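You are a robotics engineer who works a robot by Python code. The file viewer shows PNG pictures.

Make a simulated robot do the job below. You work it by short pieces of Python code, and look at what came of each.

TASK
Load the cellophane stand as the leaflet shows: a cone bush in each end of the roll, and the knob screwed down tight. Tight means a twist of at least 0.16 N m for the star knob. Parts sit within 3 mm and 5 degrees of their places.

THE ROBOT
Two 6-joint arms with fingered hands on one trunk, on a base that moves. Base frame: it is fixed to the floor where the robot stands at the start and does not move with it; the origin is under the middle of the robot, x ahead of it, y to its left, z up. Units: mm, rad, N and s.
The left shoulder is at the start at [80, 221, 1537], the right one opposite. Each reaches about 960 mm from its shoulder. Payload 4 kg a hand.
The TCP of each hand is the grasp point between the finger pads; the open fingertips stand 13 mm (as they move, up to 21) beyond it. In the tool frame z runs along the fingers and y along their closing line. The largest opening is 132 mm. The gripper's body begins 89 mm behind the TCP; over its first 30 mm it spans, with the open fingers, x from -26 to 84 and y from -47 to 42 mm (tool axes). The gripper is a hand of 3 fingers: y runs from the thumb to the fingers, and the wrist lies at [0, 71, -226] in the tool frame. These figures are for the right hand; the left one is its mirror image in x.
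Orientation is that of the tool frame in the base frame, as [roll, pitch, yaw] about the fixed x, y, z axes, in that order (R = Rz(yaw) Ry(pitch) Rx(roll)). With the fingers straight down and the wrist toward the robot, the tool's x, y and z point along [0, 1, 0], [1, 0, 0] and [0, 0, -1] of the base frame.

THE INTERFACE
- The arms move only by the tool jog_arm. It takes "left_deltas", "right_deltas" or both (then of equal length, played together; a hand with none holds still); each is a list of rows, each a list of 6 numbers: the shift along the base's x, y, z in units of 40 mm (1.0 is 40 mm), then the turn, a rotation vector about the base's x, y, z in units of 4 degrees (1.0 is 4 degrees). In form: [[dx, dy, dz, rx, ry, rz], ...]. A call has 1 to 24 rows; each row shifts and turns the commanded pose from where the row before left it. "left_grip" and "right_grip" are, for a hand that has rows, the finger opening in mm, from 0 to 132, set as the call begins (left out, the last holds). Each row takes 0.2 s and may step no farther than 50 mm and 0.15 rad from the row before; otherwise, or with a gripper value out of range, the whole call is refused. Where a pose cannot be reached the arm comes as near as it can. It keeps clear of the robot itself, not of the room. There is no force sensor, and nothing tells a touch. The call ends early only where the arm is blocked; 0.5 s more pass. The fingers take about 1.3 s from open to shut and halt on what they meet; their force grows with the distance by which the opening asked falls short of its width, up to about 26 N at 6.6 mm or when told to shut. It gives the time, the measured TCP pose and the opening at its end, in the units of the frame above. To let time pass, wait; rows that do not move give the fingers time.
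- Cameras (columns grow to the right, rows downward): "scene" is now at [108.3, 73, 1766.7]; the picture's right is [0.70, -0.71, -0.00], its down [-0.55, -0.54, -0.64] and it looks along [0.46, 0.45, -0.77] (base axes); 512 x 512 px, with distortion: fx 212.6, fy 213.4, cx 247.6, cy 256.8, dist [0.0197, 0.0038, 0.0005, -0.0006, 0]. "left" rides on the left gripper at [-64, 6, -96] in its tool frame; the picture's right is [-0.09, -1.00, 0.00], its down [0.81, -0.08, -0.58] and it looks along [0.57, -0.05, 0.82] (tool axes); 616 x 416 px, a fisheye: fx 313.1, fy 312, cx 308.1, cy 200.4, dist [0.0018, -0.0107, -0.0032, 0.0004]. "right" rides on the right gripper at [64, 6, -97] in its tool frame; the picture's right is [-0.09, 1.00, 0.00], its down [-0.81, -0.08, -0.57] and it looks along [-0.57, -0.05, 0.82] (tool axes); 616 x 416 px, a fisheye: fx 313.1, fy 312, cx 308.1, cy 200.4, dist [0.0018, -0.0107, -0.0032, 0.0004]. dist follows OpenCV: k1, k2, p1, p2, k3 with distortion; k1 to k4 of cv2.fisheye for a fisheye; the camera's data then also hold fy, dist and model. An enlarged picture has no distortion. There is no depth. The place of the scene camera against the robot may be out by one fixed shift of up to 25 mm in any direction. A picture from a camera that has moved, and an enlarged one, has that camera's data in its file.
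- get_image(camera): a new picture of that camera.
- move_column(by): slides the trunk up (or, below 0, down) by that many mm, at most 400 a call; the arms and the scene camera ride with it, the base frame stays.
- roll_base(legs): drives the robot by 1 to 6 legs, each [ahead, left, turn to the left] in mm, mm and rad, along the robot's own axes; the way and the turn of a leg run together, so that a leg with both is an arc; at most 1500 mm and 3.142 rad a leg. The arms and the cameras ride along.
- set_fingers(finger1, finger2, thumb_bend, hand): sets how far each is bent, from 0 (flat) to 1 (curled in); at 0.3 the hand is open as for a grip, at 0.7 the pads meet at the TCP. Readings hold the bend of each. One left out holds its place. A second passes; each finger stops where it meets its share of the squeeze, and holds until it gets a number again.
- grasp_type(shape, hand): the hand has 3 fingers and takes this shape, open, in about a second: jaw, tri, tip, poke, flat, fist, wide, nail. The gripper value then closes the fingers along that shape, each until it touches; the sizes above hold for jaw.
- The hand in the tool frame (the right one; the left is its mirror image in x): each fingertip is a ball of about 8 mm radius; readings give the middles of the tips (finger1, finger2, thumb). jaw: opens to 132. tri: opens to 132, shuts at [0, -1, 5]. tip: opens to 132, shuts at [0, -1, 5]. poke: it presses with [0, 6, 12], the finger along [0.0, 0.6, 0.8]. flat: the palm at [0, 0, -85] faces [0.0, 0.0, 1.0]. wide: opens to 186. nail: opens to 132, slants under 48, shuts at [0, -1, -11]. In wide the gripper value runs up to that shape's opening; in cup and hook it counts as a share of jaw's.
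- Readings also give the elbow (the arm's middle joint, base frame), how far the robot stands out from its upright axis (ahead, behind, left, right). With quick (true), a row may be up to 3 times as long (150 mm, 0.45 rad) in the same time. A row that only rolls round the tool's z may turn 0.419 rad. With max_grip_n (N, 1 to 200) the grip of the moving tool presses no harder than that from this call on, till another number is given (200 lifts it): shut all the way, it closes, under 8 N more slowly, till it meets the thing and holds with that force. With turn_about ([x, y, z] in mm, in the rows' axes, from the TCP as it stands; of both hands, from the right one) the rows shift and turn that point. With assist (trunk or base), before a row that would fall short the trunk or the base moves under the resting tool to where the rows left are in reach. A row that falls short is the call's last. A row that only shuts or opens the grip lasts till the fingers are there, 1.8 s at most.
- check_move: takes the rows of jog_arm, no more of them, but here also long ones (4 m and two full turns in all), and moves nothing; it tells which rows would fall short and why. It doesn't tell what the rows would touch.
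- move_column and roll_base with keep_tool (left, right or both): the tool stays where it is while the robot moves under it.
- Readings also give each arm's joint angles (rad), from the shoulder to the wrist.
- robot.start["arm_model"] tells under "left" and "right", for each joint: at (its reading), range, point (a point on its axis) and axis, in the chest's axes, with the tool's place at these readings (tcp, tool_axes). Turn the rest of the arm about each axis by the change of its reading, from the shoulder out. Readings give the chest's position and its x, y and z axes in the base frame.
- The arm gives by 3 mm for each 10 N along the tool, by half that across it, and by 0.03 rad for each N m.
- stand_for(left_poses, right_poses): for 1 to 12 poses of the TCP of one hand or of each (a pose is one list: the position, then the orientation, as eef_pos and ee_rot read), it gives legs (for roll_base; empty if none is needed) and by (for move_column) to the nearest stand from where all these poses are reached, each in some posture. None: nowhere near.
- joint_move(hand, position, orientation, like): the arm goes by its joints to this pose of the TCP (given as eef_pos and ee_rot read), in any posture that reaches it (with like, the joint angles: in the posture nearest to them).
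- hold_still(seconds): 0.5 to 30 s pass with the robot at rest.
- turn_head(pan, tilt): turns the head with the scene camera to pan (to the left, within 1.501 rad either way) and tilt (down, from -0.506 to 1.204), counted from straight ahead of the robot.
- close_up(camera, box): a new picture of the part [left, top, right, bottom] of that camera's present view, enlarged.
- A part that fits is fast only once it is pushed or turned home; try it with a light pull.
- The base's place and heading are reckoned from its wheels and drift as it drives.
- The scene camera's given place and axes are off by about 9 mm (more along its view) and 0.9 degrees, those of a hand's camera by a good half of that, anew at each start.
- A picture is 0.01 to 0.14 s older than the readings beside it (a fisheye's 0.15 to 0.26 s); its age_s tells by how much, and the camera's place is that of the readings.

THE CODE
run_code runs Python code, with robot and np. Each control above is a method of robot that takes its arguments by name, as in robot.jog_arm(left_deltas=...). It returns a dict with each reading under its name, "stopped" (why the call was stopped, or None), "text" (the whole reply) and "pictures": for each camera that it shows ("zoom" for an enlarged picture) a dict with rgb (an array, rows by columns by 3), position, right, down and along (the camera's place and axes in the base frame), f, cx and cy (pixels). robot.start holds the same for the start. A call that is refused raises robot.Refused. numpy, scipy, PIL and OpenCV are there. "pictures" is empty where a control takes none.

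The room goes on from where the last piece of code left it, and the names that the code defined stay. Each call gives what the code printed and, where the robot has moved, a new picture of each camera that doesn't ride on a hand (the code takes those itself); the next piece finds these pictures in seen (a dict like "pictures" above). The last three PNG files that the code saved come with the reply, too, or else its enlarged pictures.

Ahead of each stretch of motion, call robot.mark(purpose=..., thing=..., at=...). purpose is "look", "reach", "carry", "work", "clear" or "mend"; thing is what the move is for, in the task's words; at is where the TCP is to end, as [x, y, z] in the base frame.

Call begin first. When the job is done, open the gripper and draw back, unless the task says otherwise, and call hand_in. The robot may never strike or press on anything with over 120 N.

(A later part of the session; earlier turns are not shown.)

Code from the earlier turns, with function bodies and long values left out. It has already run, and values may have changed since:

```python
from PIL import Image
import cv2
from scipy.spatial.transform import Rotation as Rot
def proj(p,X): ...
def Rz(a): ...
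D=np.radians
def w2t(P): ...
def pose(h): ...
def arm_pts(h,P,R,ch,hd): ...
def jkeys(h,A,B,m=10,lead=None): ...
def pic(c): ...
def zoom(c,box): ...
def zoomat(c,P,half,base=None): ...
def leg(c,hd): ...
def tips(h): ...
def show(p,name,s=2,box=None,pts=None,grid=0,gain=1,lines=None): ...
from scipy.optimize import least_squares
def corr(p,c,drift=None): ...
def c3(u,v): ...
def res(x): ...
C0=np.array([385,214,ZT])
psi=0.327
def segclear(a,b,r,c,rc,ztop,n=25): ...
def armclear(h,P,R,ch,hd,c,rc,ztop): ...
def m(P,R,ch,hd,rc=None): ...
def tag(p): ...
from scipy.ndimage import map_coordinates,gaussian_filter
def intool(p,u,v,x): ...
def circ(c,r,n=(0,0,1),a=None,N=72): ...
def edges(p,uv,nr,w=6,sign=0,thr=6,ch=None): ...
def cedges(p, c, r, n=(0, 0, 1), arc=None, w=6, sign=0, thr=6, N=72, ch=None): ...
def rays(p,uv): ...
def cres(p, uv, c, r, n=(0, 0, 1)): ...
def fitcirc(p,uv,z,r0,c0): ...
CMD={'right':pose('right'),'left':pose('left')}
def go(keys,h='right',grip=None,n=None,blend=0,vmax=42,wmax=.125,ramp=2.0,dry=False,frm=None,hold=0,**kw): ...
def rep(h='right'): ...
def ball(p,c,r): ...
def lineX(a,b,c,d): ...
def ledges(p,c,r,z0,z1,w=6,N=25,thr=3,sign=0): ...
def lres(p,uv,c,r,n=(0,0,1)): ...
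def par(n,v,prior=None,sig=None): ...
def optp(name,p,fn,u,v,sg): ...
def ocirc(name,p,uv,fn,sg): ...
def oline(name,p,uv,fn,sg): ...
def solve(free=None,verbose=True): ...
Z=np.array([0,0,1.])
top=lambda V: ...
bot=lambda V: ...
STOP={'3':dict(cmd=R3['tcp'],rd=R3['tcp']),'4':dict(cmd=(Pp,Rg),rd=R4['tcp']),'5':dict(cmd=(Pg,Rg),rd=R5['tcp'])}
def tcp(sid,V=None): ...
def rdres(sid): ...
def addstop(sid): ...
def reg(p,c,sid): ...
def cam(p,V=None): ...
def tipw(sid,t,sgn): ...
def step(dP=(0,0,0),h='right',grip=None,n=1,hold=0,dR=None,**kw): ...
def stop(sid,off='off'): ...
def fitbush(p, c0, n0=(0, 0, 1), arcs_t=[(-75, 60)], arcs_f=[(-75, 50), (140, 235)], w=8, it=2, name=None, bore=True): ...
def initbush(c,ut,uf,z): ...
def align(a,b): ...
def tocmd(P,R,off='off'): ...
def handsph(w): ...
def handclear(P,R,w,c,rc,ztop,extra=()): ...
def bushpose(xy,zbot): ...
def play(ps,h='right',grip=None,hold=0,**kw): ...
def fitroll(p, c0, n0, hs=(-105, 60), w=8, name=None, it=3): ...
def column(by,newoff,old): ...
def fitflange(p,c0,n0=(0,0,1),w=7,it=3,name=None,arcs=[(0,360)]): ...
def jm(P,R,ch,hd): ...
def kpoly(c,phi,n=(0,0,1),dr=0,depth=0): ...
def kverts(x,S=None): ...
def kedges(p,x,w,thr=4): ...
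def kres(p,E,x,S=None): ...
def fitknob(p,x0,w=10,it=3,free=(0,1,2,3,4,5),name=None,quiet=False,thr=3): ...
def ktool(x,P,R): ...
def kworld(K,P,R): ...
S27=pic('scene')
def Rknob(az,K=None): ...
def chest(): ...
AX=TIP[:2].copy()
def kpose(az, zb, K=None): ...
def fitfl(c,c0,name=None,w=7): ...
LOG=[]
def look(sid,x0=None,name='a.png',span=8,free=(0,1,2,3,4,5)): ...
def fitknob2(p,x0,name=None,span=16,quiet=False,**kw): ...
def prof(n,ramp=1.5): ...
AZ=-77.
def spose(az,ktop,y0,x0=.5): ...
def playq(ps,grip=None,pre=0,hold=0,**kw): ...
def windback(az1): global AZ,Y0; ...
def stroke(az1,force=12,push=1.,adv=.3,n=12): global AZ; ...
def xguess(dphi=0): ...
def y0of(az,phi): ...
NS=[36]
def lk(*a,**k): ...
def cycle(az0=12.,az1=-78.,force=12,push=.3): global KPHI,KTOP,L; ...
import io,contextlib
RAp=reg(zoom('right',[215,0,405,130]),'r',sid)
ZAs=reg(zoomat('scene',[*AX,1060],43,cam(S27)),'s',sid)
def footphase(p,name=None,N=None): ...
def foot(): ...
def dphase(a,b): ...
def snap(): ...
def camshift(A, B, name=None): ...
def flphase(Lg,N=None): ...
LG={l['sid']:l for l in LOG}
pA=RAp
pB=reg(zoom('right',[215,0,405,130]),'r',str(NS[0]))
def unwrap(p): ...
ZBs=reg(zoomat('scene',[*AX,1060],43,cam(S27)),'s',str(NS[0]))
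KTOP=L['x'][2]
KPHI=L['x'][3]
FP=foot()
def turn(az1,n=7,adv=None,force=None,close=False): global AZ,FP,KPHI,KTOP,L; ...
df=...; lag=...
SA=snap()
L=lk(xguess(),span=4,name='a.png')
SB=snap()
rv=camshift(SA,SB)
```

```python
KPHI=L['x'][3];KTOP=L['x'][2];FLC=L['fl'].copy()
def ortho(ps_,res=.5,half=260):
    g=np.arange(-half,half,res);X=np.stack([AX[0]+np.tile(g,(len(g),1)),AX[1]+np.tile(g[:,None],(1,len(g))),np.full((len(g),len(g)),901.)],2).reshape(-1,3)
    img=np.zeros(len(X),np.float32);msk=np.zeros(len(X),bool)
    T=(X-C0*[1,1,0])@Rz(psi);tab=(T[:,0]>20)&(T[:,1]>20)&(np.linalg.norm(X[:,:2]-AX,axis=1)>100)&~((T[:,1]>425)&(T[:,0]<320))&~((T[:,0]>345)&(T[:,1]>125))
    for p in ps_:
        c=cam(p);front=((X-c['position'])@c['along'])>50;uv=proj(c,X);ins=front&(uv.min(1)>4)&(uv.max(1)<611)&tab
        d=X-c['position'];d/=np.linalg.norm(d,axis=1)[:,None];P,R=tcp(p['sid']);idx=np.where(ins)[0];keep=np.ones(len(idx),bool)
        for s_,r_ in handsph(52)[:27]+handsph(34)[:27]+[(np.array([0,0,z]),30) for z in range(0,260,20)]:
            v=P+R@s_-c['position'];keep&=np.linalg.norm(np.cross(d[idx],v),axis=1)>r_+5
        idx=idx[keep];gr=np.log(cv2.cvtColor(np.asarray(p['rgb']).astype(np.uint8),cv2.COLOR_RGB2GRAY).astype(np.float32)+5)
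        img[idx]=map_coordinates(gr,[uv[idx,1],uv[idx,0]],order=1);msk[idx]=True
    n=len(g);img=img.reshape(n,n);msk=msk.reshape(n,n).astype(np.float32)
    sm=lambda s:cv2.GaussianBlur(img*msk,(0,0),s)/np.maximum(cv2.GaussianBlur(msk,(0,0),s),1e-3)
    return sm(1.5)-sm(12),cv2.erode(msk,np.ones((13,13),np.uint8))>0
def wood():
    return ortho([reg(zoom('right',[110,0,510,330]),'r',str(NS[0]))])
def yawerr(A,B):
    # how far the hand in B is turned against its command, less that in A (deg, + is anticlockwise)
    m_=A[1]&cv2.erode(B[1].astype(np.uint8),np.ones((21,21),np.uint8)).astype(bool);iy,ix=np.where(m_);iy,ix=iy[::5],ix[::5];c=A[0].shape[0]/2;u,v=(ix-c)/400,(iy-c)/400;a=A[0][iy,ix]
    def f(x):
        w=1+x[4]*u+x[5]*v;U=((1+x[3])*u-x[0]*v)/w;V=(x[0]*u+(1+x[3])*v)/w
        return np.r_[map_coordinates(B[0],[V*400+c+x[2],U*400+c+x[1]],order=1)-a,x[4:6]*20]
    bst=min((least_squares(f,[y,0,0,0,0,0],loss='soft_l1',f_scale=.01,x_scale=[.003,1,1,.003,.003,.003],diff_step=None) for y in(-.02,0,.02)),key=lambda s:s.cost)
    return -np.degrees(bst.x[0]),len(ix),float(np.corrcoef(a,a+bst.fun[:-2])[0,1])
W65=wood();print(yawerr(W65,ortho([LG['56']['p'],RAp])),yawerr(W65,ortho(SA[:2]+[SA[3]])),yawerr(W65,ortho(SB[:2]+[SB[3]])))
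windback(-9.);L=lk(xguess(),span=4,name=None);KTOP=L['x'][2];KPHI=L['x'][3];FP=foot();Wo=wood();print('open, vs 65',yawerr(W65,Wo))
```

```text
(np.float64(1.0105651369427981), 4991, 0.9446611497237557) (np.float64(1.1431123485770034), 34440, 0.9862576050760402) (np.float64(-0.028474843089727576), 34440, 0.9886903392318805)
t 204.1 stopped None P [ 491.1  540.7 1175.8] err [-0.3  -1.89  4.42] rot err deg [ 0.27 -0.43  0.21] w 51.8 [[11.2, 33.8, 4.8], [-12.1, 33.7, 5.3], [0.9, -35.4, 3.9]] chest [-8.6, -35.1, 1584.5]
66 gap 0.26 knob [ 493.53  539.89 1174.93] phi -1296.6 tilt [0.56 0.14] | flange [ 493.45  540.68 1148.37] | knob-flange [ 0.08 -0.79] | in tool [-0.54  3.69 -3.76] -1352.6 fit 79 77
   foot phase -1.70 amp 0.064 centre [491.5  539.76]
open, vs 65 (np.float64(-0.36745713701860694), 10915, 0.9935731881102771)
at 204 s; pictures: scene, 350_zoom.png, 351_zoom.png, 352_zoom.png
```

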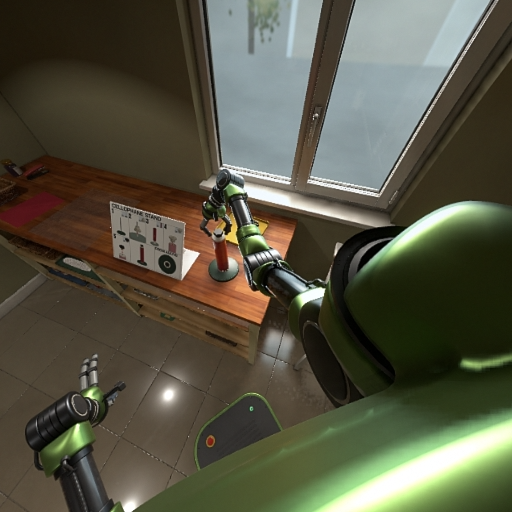

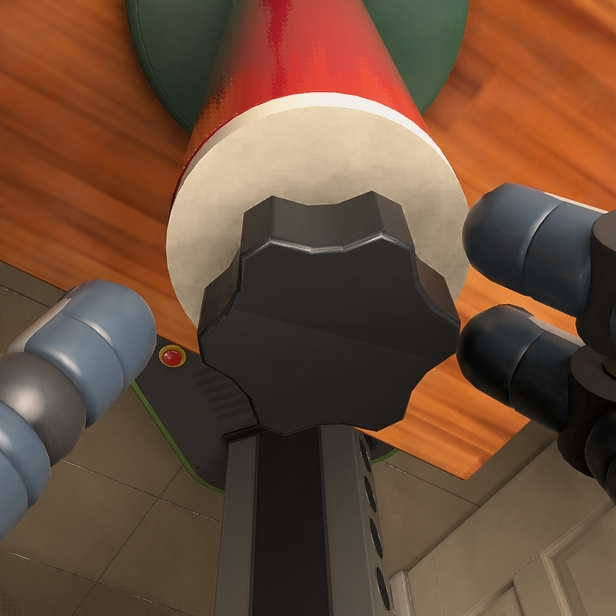

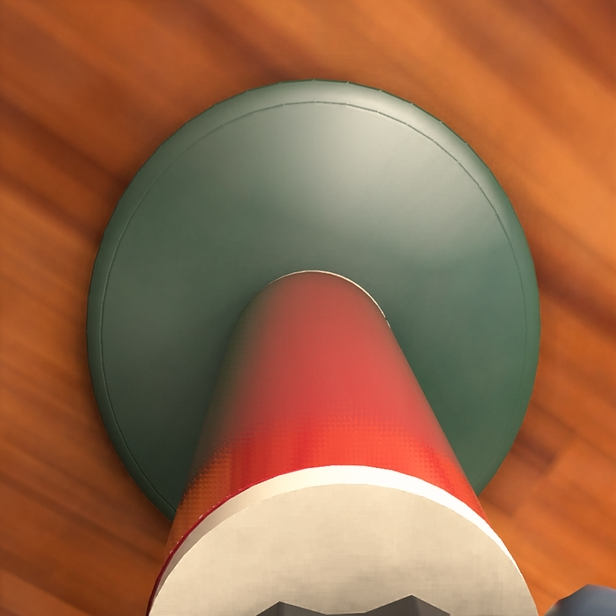

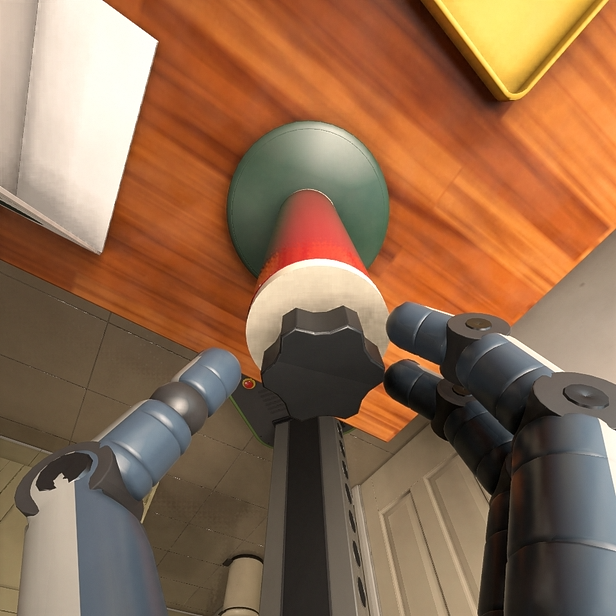

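```python
robot.mark(purpose='work',thing='star knob: tighten it',at=CMD['right'][0].round().tolist())
TL=[]
def state(dphi=0):
    global L,KPHI
    L=lk(xguess(dphi),span=12,name='a.png');KPHI=L['x'][3]
    with contextlib.redirect_stdout(io.StringIO()): f=foot()
    ye=yawerr(W65,wood());rz=np.degrees(Rot.from_matrix(pose('right')[1]@CMD['right'][1].T).as_rotvec()[2])
    s=dict(az=AZ,hand=ye[0],knob=np.degrees(KPHI)+ye[0],foot=f+ye[0],read=rz,grip=(np.degrees(L['K'][2]))%60);TL.append(s)
    print('   ',{k:round(float(v),2) for k,v in s.items()},'match %.2f'%ye[2]);return s
def tighten(d,close=False,force=22,n=3):
    global AZ
    ps=[spose(AZ-d*(i+1)/n,KTOP-.6,Y0) for i in range(n)]
    playq(ps,grip=0 if close else None,pre=1 if close else 0,max_grip_n=force);AZ-=d;return state(-d*.6)
s=state()
s=tighten(6,close=True)
```

```text
67 gap 0.24 knob [ 493.52  539.89 1174.91] phi -1296.6 tilt [0.55 0.17] | flange [ 493.45  540.69 1148.37] | knob-flange [ 0.07 -0.8 ] | in tool [-0.55  3.69 -3.74] -1352.6 fit 79 77
    {'az': -9.0, 'hand': -0.38, 'knob': -1297.0, 'foot': -2.06, 'read': 0.21, 'grip': 27.45} match 0.99
t 206.1 stopped None P [ 492.7  541.6 1174.6] err [ 1.11 -1.32  3.66] rot err deg [ 0.12 -0.23  0.83] w 34.3 [[12.0, 24.9, 5.1], [-12.2, 25.3, 5.0], [0.2, -24.0, 2.9]] chest [-8.4, -36.0, 1583.4]
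68 gap 0.21 knob [ 493.11  540.29 1175.48] phi -1301.5 tilt [ 1.93 -0.28] | flange [ 492.97  541.27 1148.98] | knob-flange [ 0.15 -0.97] | in tool [-0.49  3.22 -4.76] -1351.4 fit 61 55
    {'az': -15.0, 'hand': 0.75, 'knob': -1300.7, 'foot': -2.24, 'read': 0.83, 'grip': 28.62} match 0.99
at 206 s; pictures: scene, a.png
```

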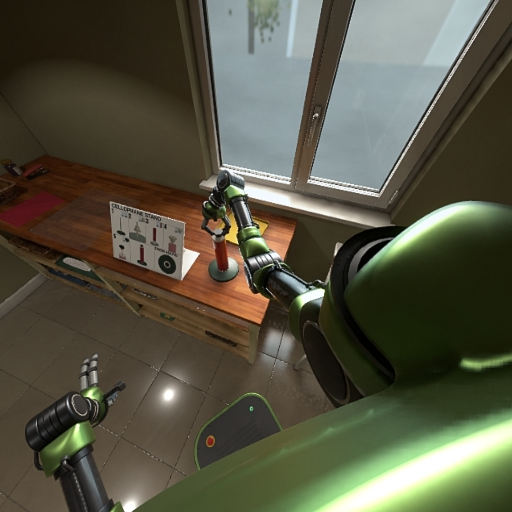

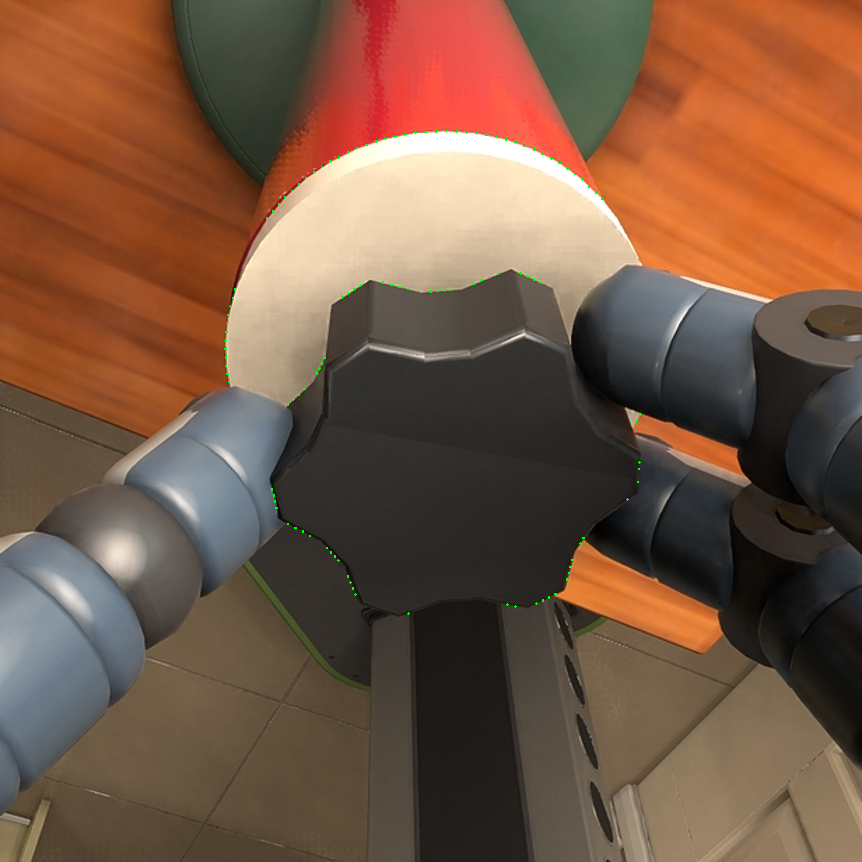

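```python
for i in range(4):
    p_=TL[-1];s=tighten(9)
    if s['hand']>1.6 or abs(dphase(s['foot'],-2.13))>.6 or p_['knob']-s['knob']<5.5: break
```

```text
t 207.2 stopped None P [ 493.   541.9 1174.5] err [ 1.07 -1.48  3.56] rot err deg [0.22 0.11 0.95] w 34.3 [[12.0, 24.9, 5.1], [-12.2, 25.3, 5.0], [0.2, -24.0, 2.9]] chest [-8.7, -36.4, 1583.4]
69 gap 0.12 knob [ 492.84  540.36 1175.52] phi -1310.3 tilt [ 1.24 -0.69] | flange [ 492.94  541.38 1149.1 ] | knob-flange [-0.11 -1.02] | in tool [-0.7   3.15 -4.79] -1351.2 fit 60 55
    {'az': -24.0, 'hand': 1.5, 'knob': -1308.75, 'foot': -2.17, 'read': 0.95, 'grip': 28.82} match 0.99
t 208.3 stopped None P [ 493.8  541.9 1174.2] err [ 1.47 -1.87  3.26] rot err deg [ 0.19 -0.44  1.35] w 34.8 [[12.0, 24.9, 5.1], [-11.5, 25.5, 5.5], [-0.4, -24.7, 3.1]] chest [-7.7, -35.2, 1585.0]
70 gap 0.29 knob [ 491.74  540.38 1175.63] phi -1309.8 tilt [0.36 0.65] | flange [ 491.84  541.02 1149.04] | knob-flange [-0.1  -0.64] | in tool [-1.67  2.74 -4.91] -1341.7 fit 74 54
    {'az': -33.0, 'hand': 1.31, 'knob': -1308.45, 'foot': -2.19, 'read': 1.35, 'grip': 38.31} match 0.61
at 208 s; pictures: scene, a.png
```

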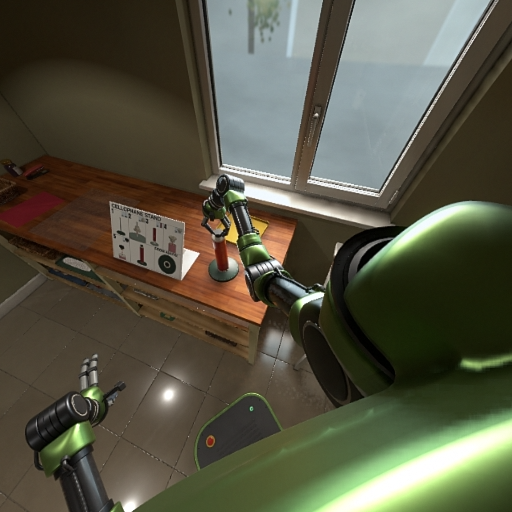

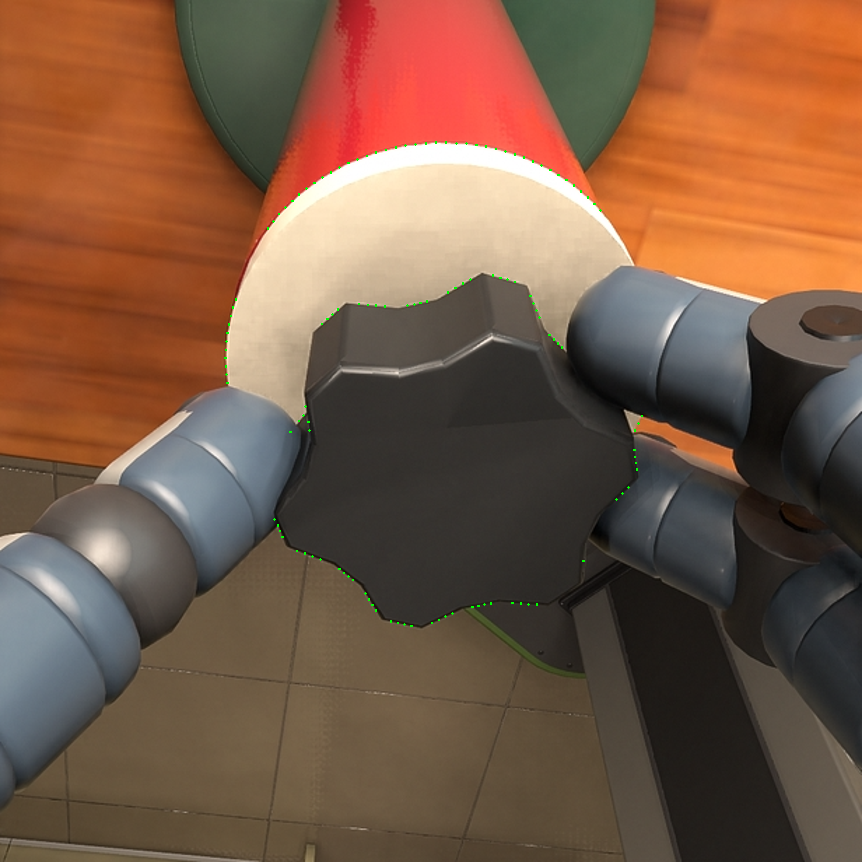

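```python
SA=snap();Wl=wood();rd0=pose('right')[1]
robot.mark(purpose='clear',thing='star knob',at=(CMD['right'][0]+[-40,-120,70]).round().tolist())
r=step(grip=60,max_grip_n=200);L=lk(xguess(),span=4,name='a.png');SB=snap();Wu=wood();f=foot()
rv=camshift(SA,SB);print('spring-back deg',np.degrees(rv[2]),'by wood',yawerr(Wl,Wu),'by reading',np.degrees(Rot.from_matrix(pose('right')[1]@rd0.T).as_rotvec()))
ye=yawerr(W65,Wu);print('hand',ye,'foot',f+ye[0],'knob',np.degrees(L['x'][3])+ye[0])
```

```text
t 209.5 stopped None P [ 492.2  541.  1174.4] err [-0.13 -2.77  3.46] rot err deg [ 0.08 -0.37  0.43] w 59.0 [[11.6, 38.3, 4.8], [-11.7, 37.5, 5.2], [0.0, -37.9, 3.7]] chest [-9.7, -36.8, 1584.2]
71 gap 0.41 knob [ 494.02  540.47 1175.12] phi -1308.8 tilt [0.56 0.16] | flange [ 494.03  541.17 1148.41] | knob-flange [-0.01 -0.71] | in tool [ 0.31  3.88 -4.39] -1340.8 fit 88 86
   foot phase -2.27 amp 0.062 centre [492.28 541.  ]
points [2, 8, 15, 1] med res mrad 0.110 hand turned mrad [ -1.2   1.1 -20.1] TCP moved [-2.12 -0.07  0.2 ]
spring-back deg -1.1515990515940817 by wood (np.float64(-1.1630373829277585), 35590, 0.9945775556777419) by reading [-0.11  0.07 -0.92]
hand (np.float64(0.17552808824182134), 20236, 0.9935544579122366) foot -2.0914790751310735 knob -1308.668093354026
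at 210 s; pictures: scene, a.png
```

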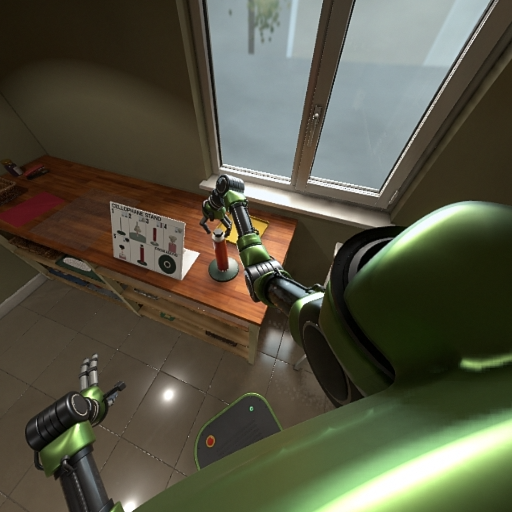

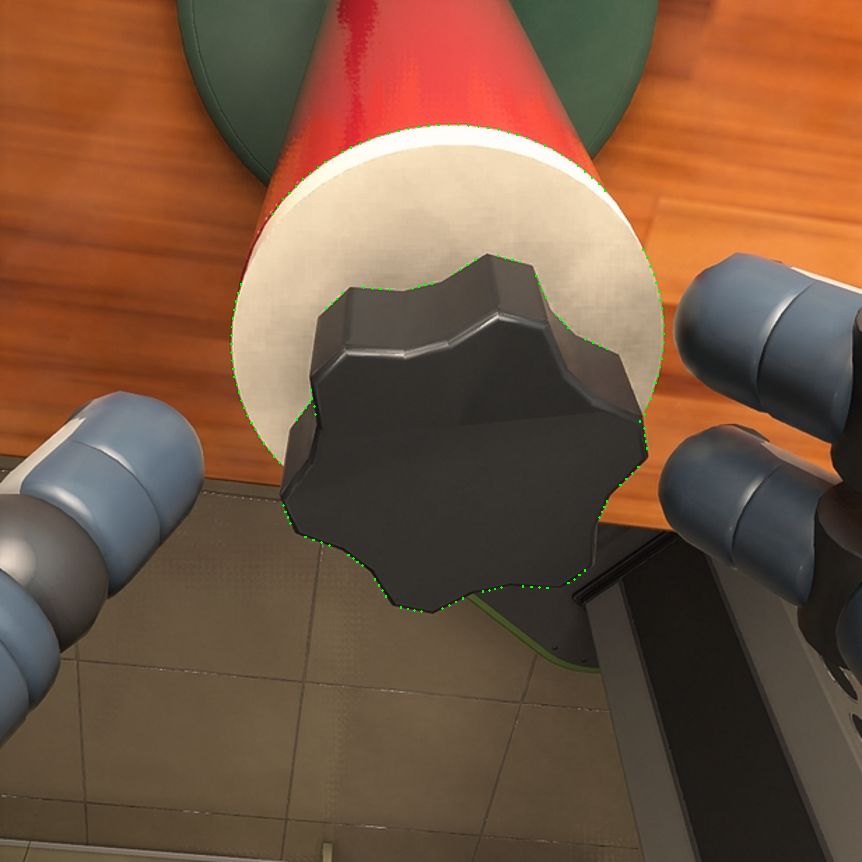

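```python
def flooryaw(pa,pb):
    # yaw between two hand pictures of the same commanded pose, from the floor only
    ca,cb=cam(pa),cam(pb)
    def prep(p):
        g=np.log(cv2.cvtColor(np.asarray(p['rgb']).astype(np.uint8),cv2.COLOR_RGB2GRAY).astype(np.float32)+5);return cv2.GaussianBlur(g,(0,0),1.5)-cv2.GaussianBlur(g,(0,0),7)
    A,B=prep(pa),prep(pb);vv,uu=np.mgrid[470:600:2,150:470:2];uv=np.stack([uu.ravel(),vv.ravel()],1).astype(float)
    o,d=rays(ca,uv);X=o+d*(-o[2]/d[:,2])[:,None];a=map_coordinates(A,[uv[:,1],uv[:,0]],order=1);bst=[]
    def f(x):
        X2=(X-o)@Rot.from_rotvec([x[1],x[2],x[0]]).as_matrix()+o;q=proj(cb,X2);return np.r_[map_coordinates(B,[q[:,1],q[:,0]],order=1,mode='nearest')-a,x[1:]*30]
    s=min((least_squares(f,[y,0,0],loss='soft_l1',f_scale=.01,x_scale=.002) for y in np.arange(-.024,.025,.006)),key=lambda s:s.cost)
    return np.degrees(s.x).round(2),round(float(np.corrcoef(a,a+s.fun[:-2])[0,1]),2)
LG={l['sid']:l for l in LOG}
for k in('35','38','40','44','48','52','54','56','58','60','61','64'):
    P_,R_=STOP[k]['cmd'];print(k,flooryaw(LG['65']['p'],LG[k]['p']),'reading %.2f'%np.degrees(Rot.from_matrix(STOP[k]['rd'][1]@R_.T).as_rotvec()[2]))
print('70 vs 71',flooryaw(LG['71']['p'],LG['70']['p']))
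Image.fromarray(np.vstack([np.asarray(LG[k]['p']['rgb'])[440:616] for k in('56','60','64','65')]).astype(np.uint8)).resize((924,1056)).save('a.png')
```

```text
35 (array([0.14, 0.36, 0.01]), 0.81) reading 0.11
38 (array([1.  , 0.08, 0.07]), 0.9) reading 0.11
40 (array([0.89, 0.1 , 0.23]), 0.89) reading 0.17
44 (array([0.77, 0.03, 0.13]), 0.91) reading -0.06
48 (array([ 1.05, -0.06, -0.11]), 0.92) reading 0.23
52 (array([ 0.32,  0.07, -0.3 ]), 0.89) reading 0.34
54 (array([ 0.36,  0.24, -0.03]), 0.95) reading 0.06
56 (array([ 1.04,  0.03, -0.18]), 0.94) reading 0.17
58 (array([ 1.01, -0.08,  0.06]), 0.92) reading 0.34
60 (array([-0.01,  0.06, -0.04]), 0.95) reading 0.23
61 (array([-0.02,  0.08, -0.09]), 0.94) reading 0.29
64 (array([ 1.12, -0.09,  0.08]), 0.92) reading 0.57
70 vs 71 (array([ 1.17,  0.12, -0.08]), 0.97)
at 210 s; pictures: a.png
```

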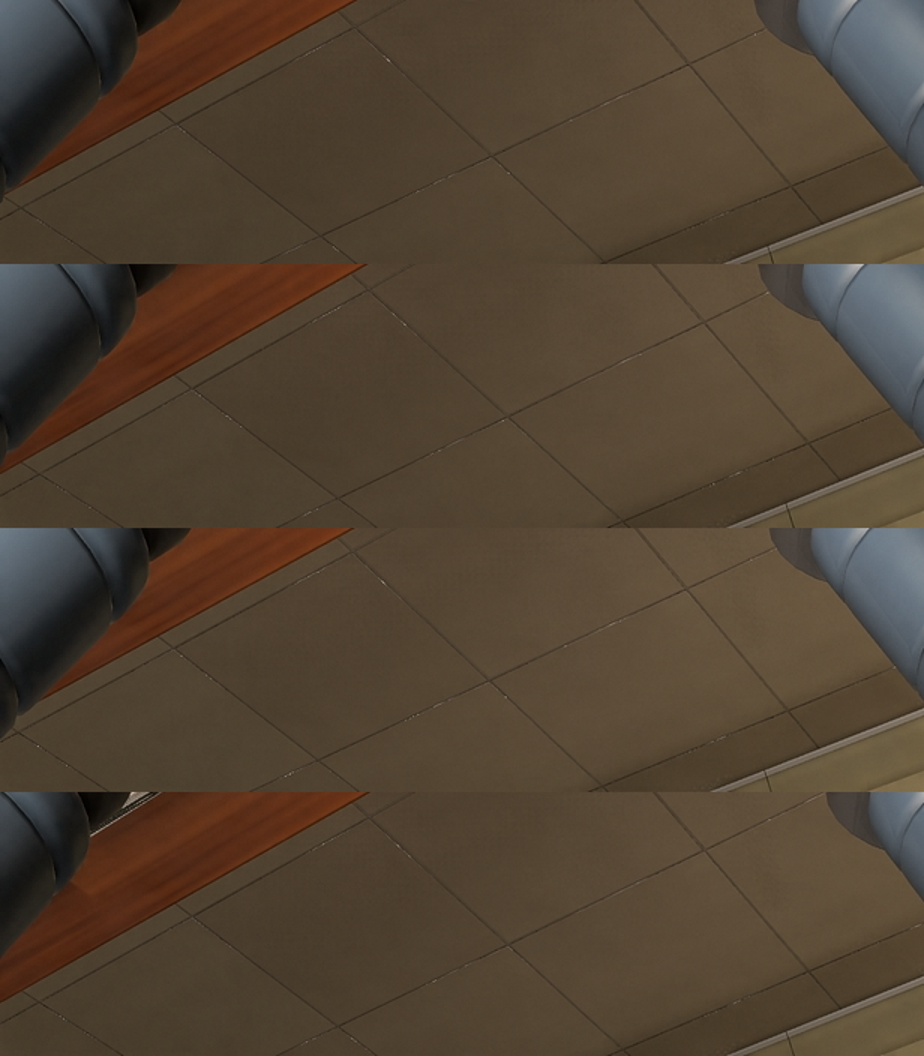

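```python
P0,R0_=CMD['right'];E=P0+R0_[:,0]*55+R0_[:,1]*150+Z*62
print(w2t(P0),w2t(E))
ps=go([(P0+Z*42,R0_),(P0+Z*55+R0_[:,1]*45+R0_[:,0]*15,R0_),(E,R0_)],dry=True,blend=.5,vmax=32,ramp=1.8)
if ps:
    hc=[round(handclear(P,R,80,AX,21,1175)) for P,R in ps];print(hc)
    robot.mark(purpose='clear',thing='star knob and stand',at=E.round().tolist())
    if min(hc)>=8: r=play(ps,grip=80)
stop('72','off6');R72=reg(pic('right'),'r','72');c=cam(R72)
R72z=reg(zoomat('right',[*AX,1160],55,c),'r','72');show(R72z,'a.png',1.4);show(R72,'b.png',1.4)
Zf=reg(zoomat('scene',[*AX,1060],43,cam(S27)),'s','72');show(Zf,'c.png',2)
```

```text
[ 207.57  277.82 1170.94] [ 295.64  144.52 1232.92]
right rows 9 margin 0.20 max joint step 0.05 end q [ 0.49  0.74  0.    1.31  0.71 -1.8   2.04]
[16, 26, 31, 36, 39, 50, 69, 88, 97]
right rows 9 margin 0.20 max joint step 0.05 end q [ 0.49  0.74  0.    1.31  0.71 -1.8   2.04]
t 211.9 stopped None P [ 617.3  445.  1236.4] err [-1.25 -0.83  3.48] rot err deg [ 0.18 -0.31  0.43] w 79.9 [[11.8, 47.9, 5.5], [-11.8, 46.1, 5.4], [-0.3, -49.4, 4.5]] chest [-9.3, -37.1, 1584.2]
at 212 s; pictures: scene, a.png, b.png, c.png
```

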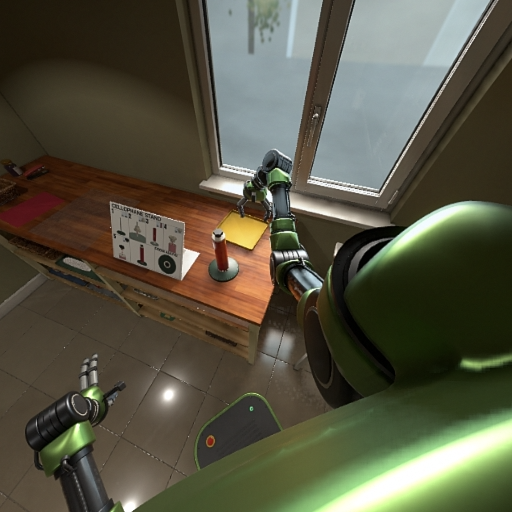

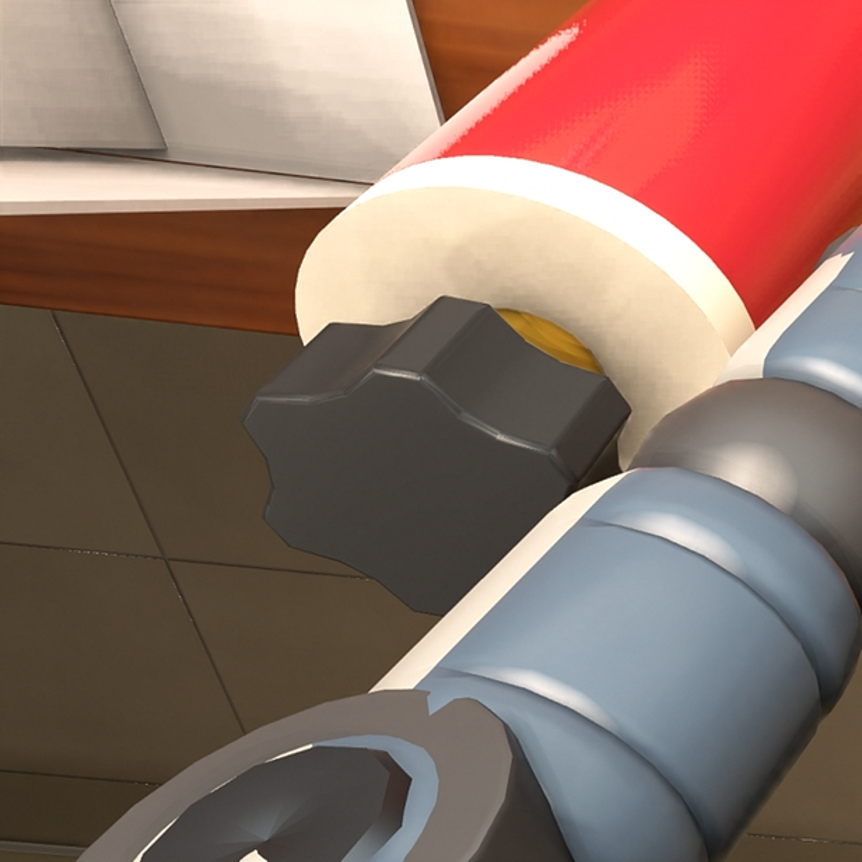

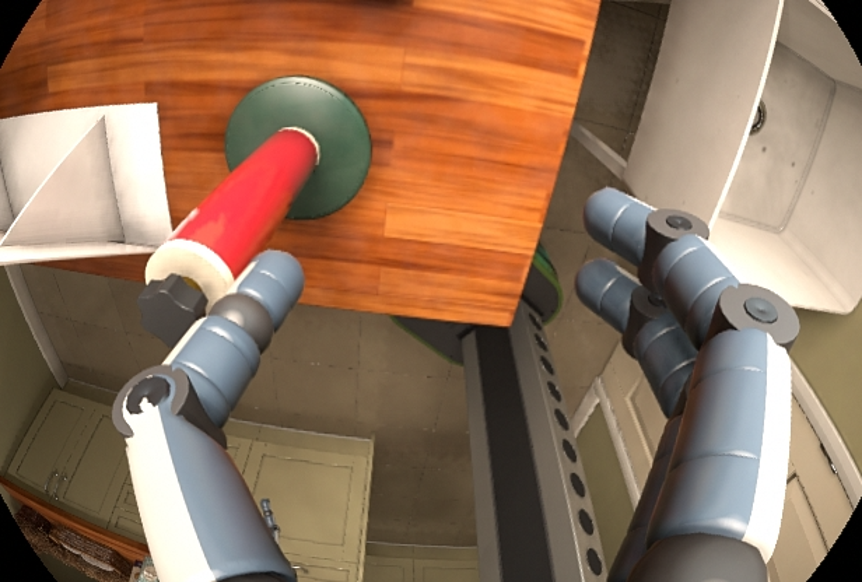

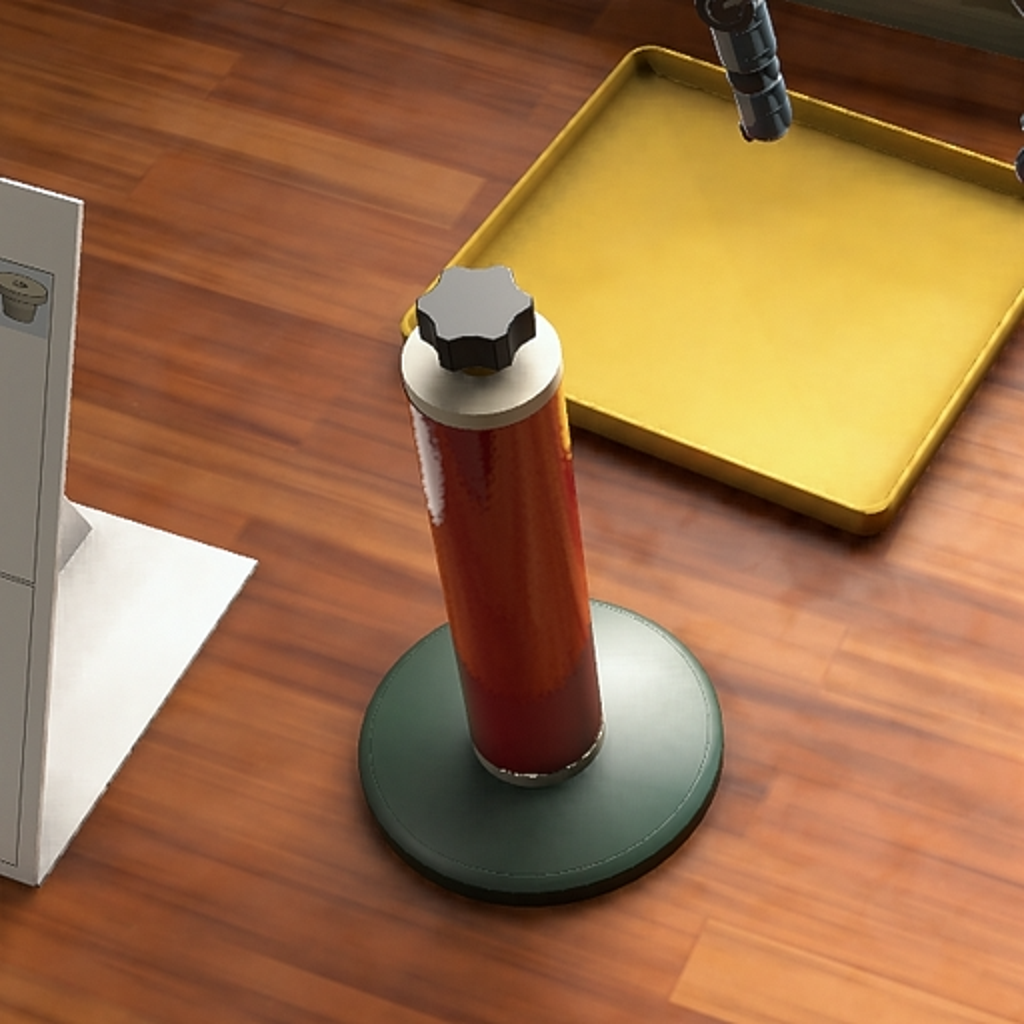

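Request:
hand_in()

```text
Handed in.
```

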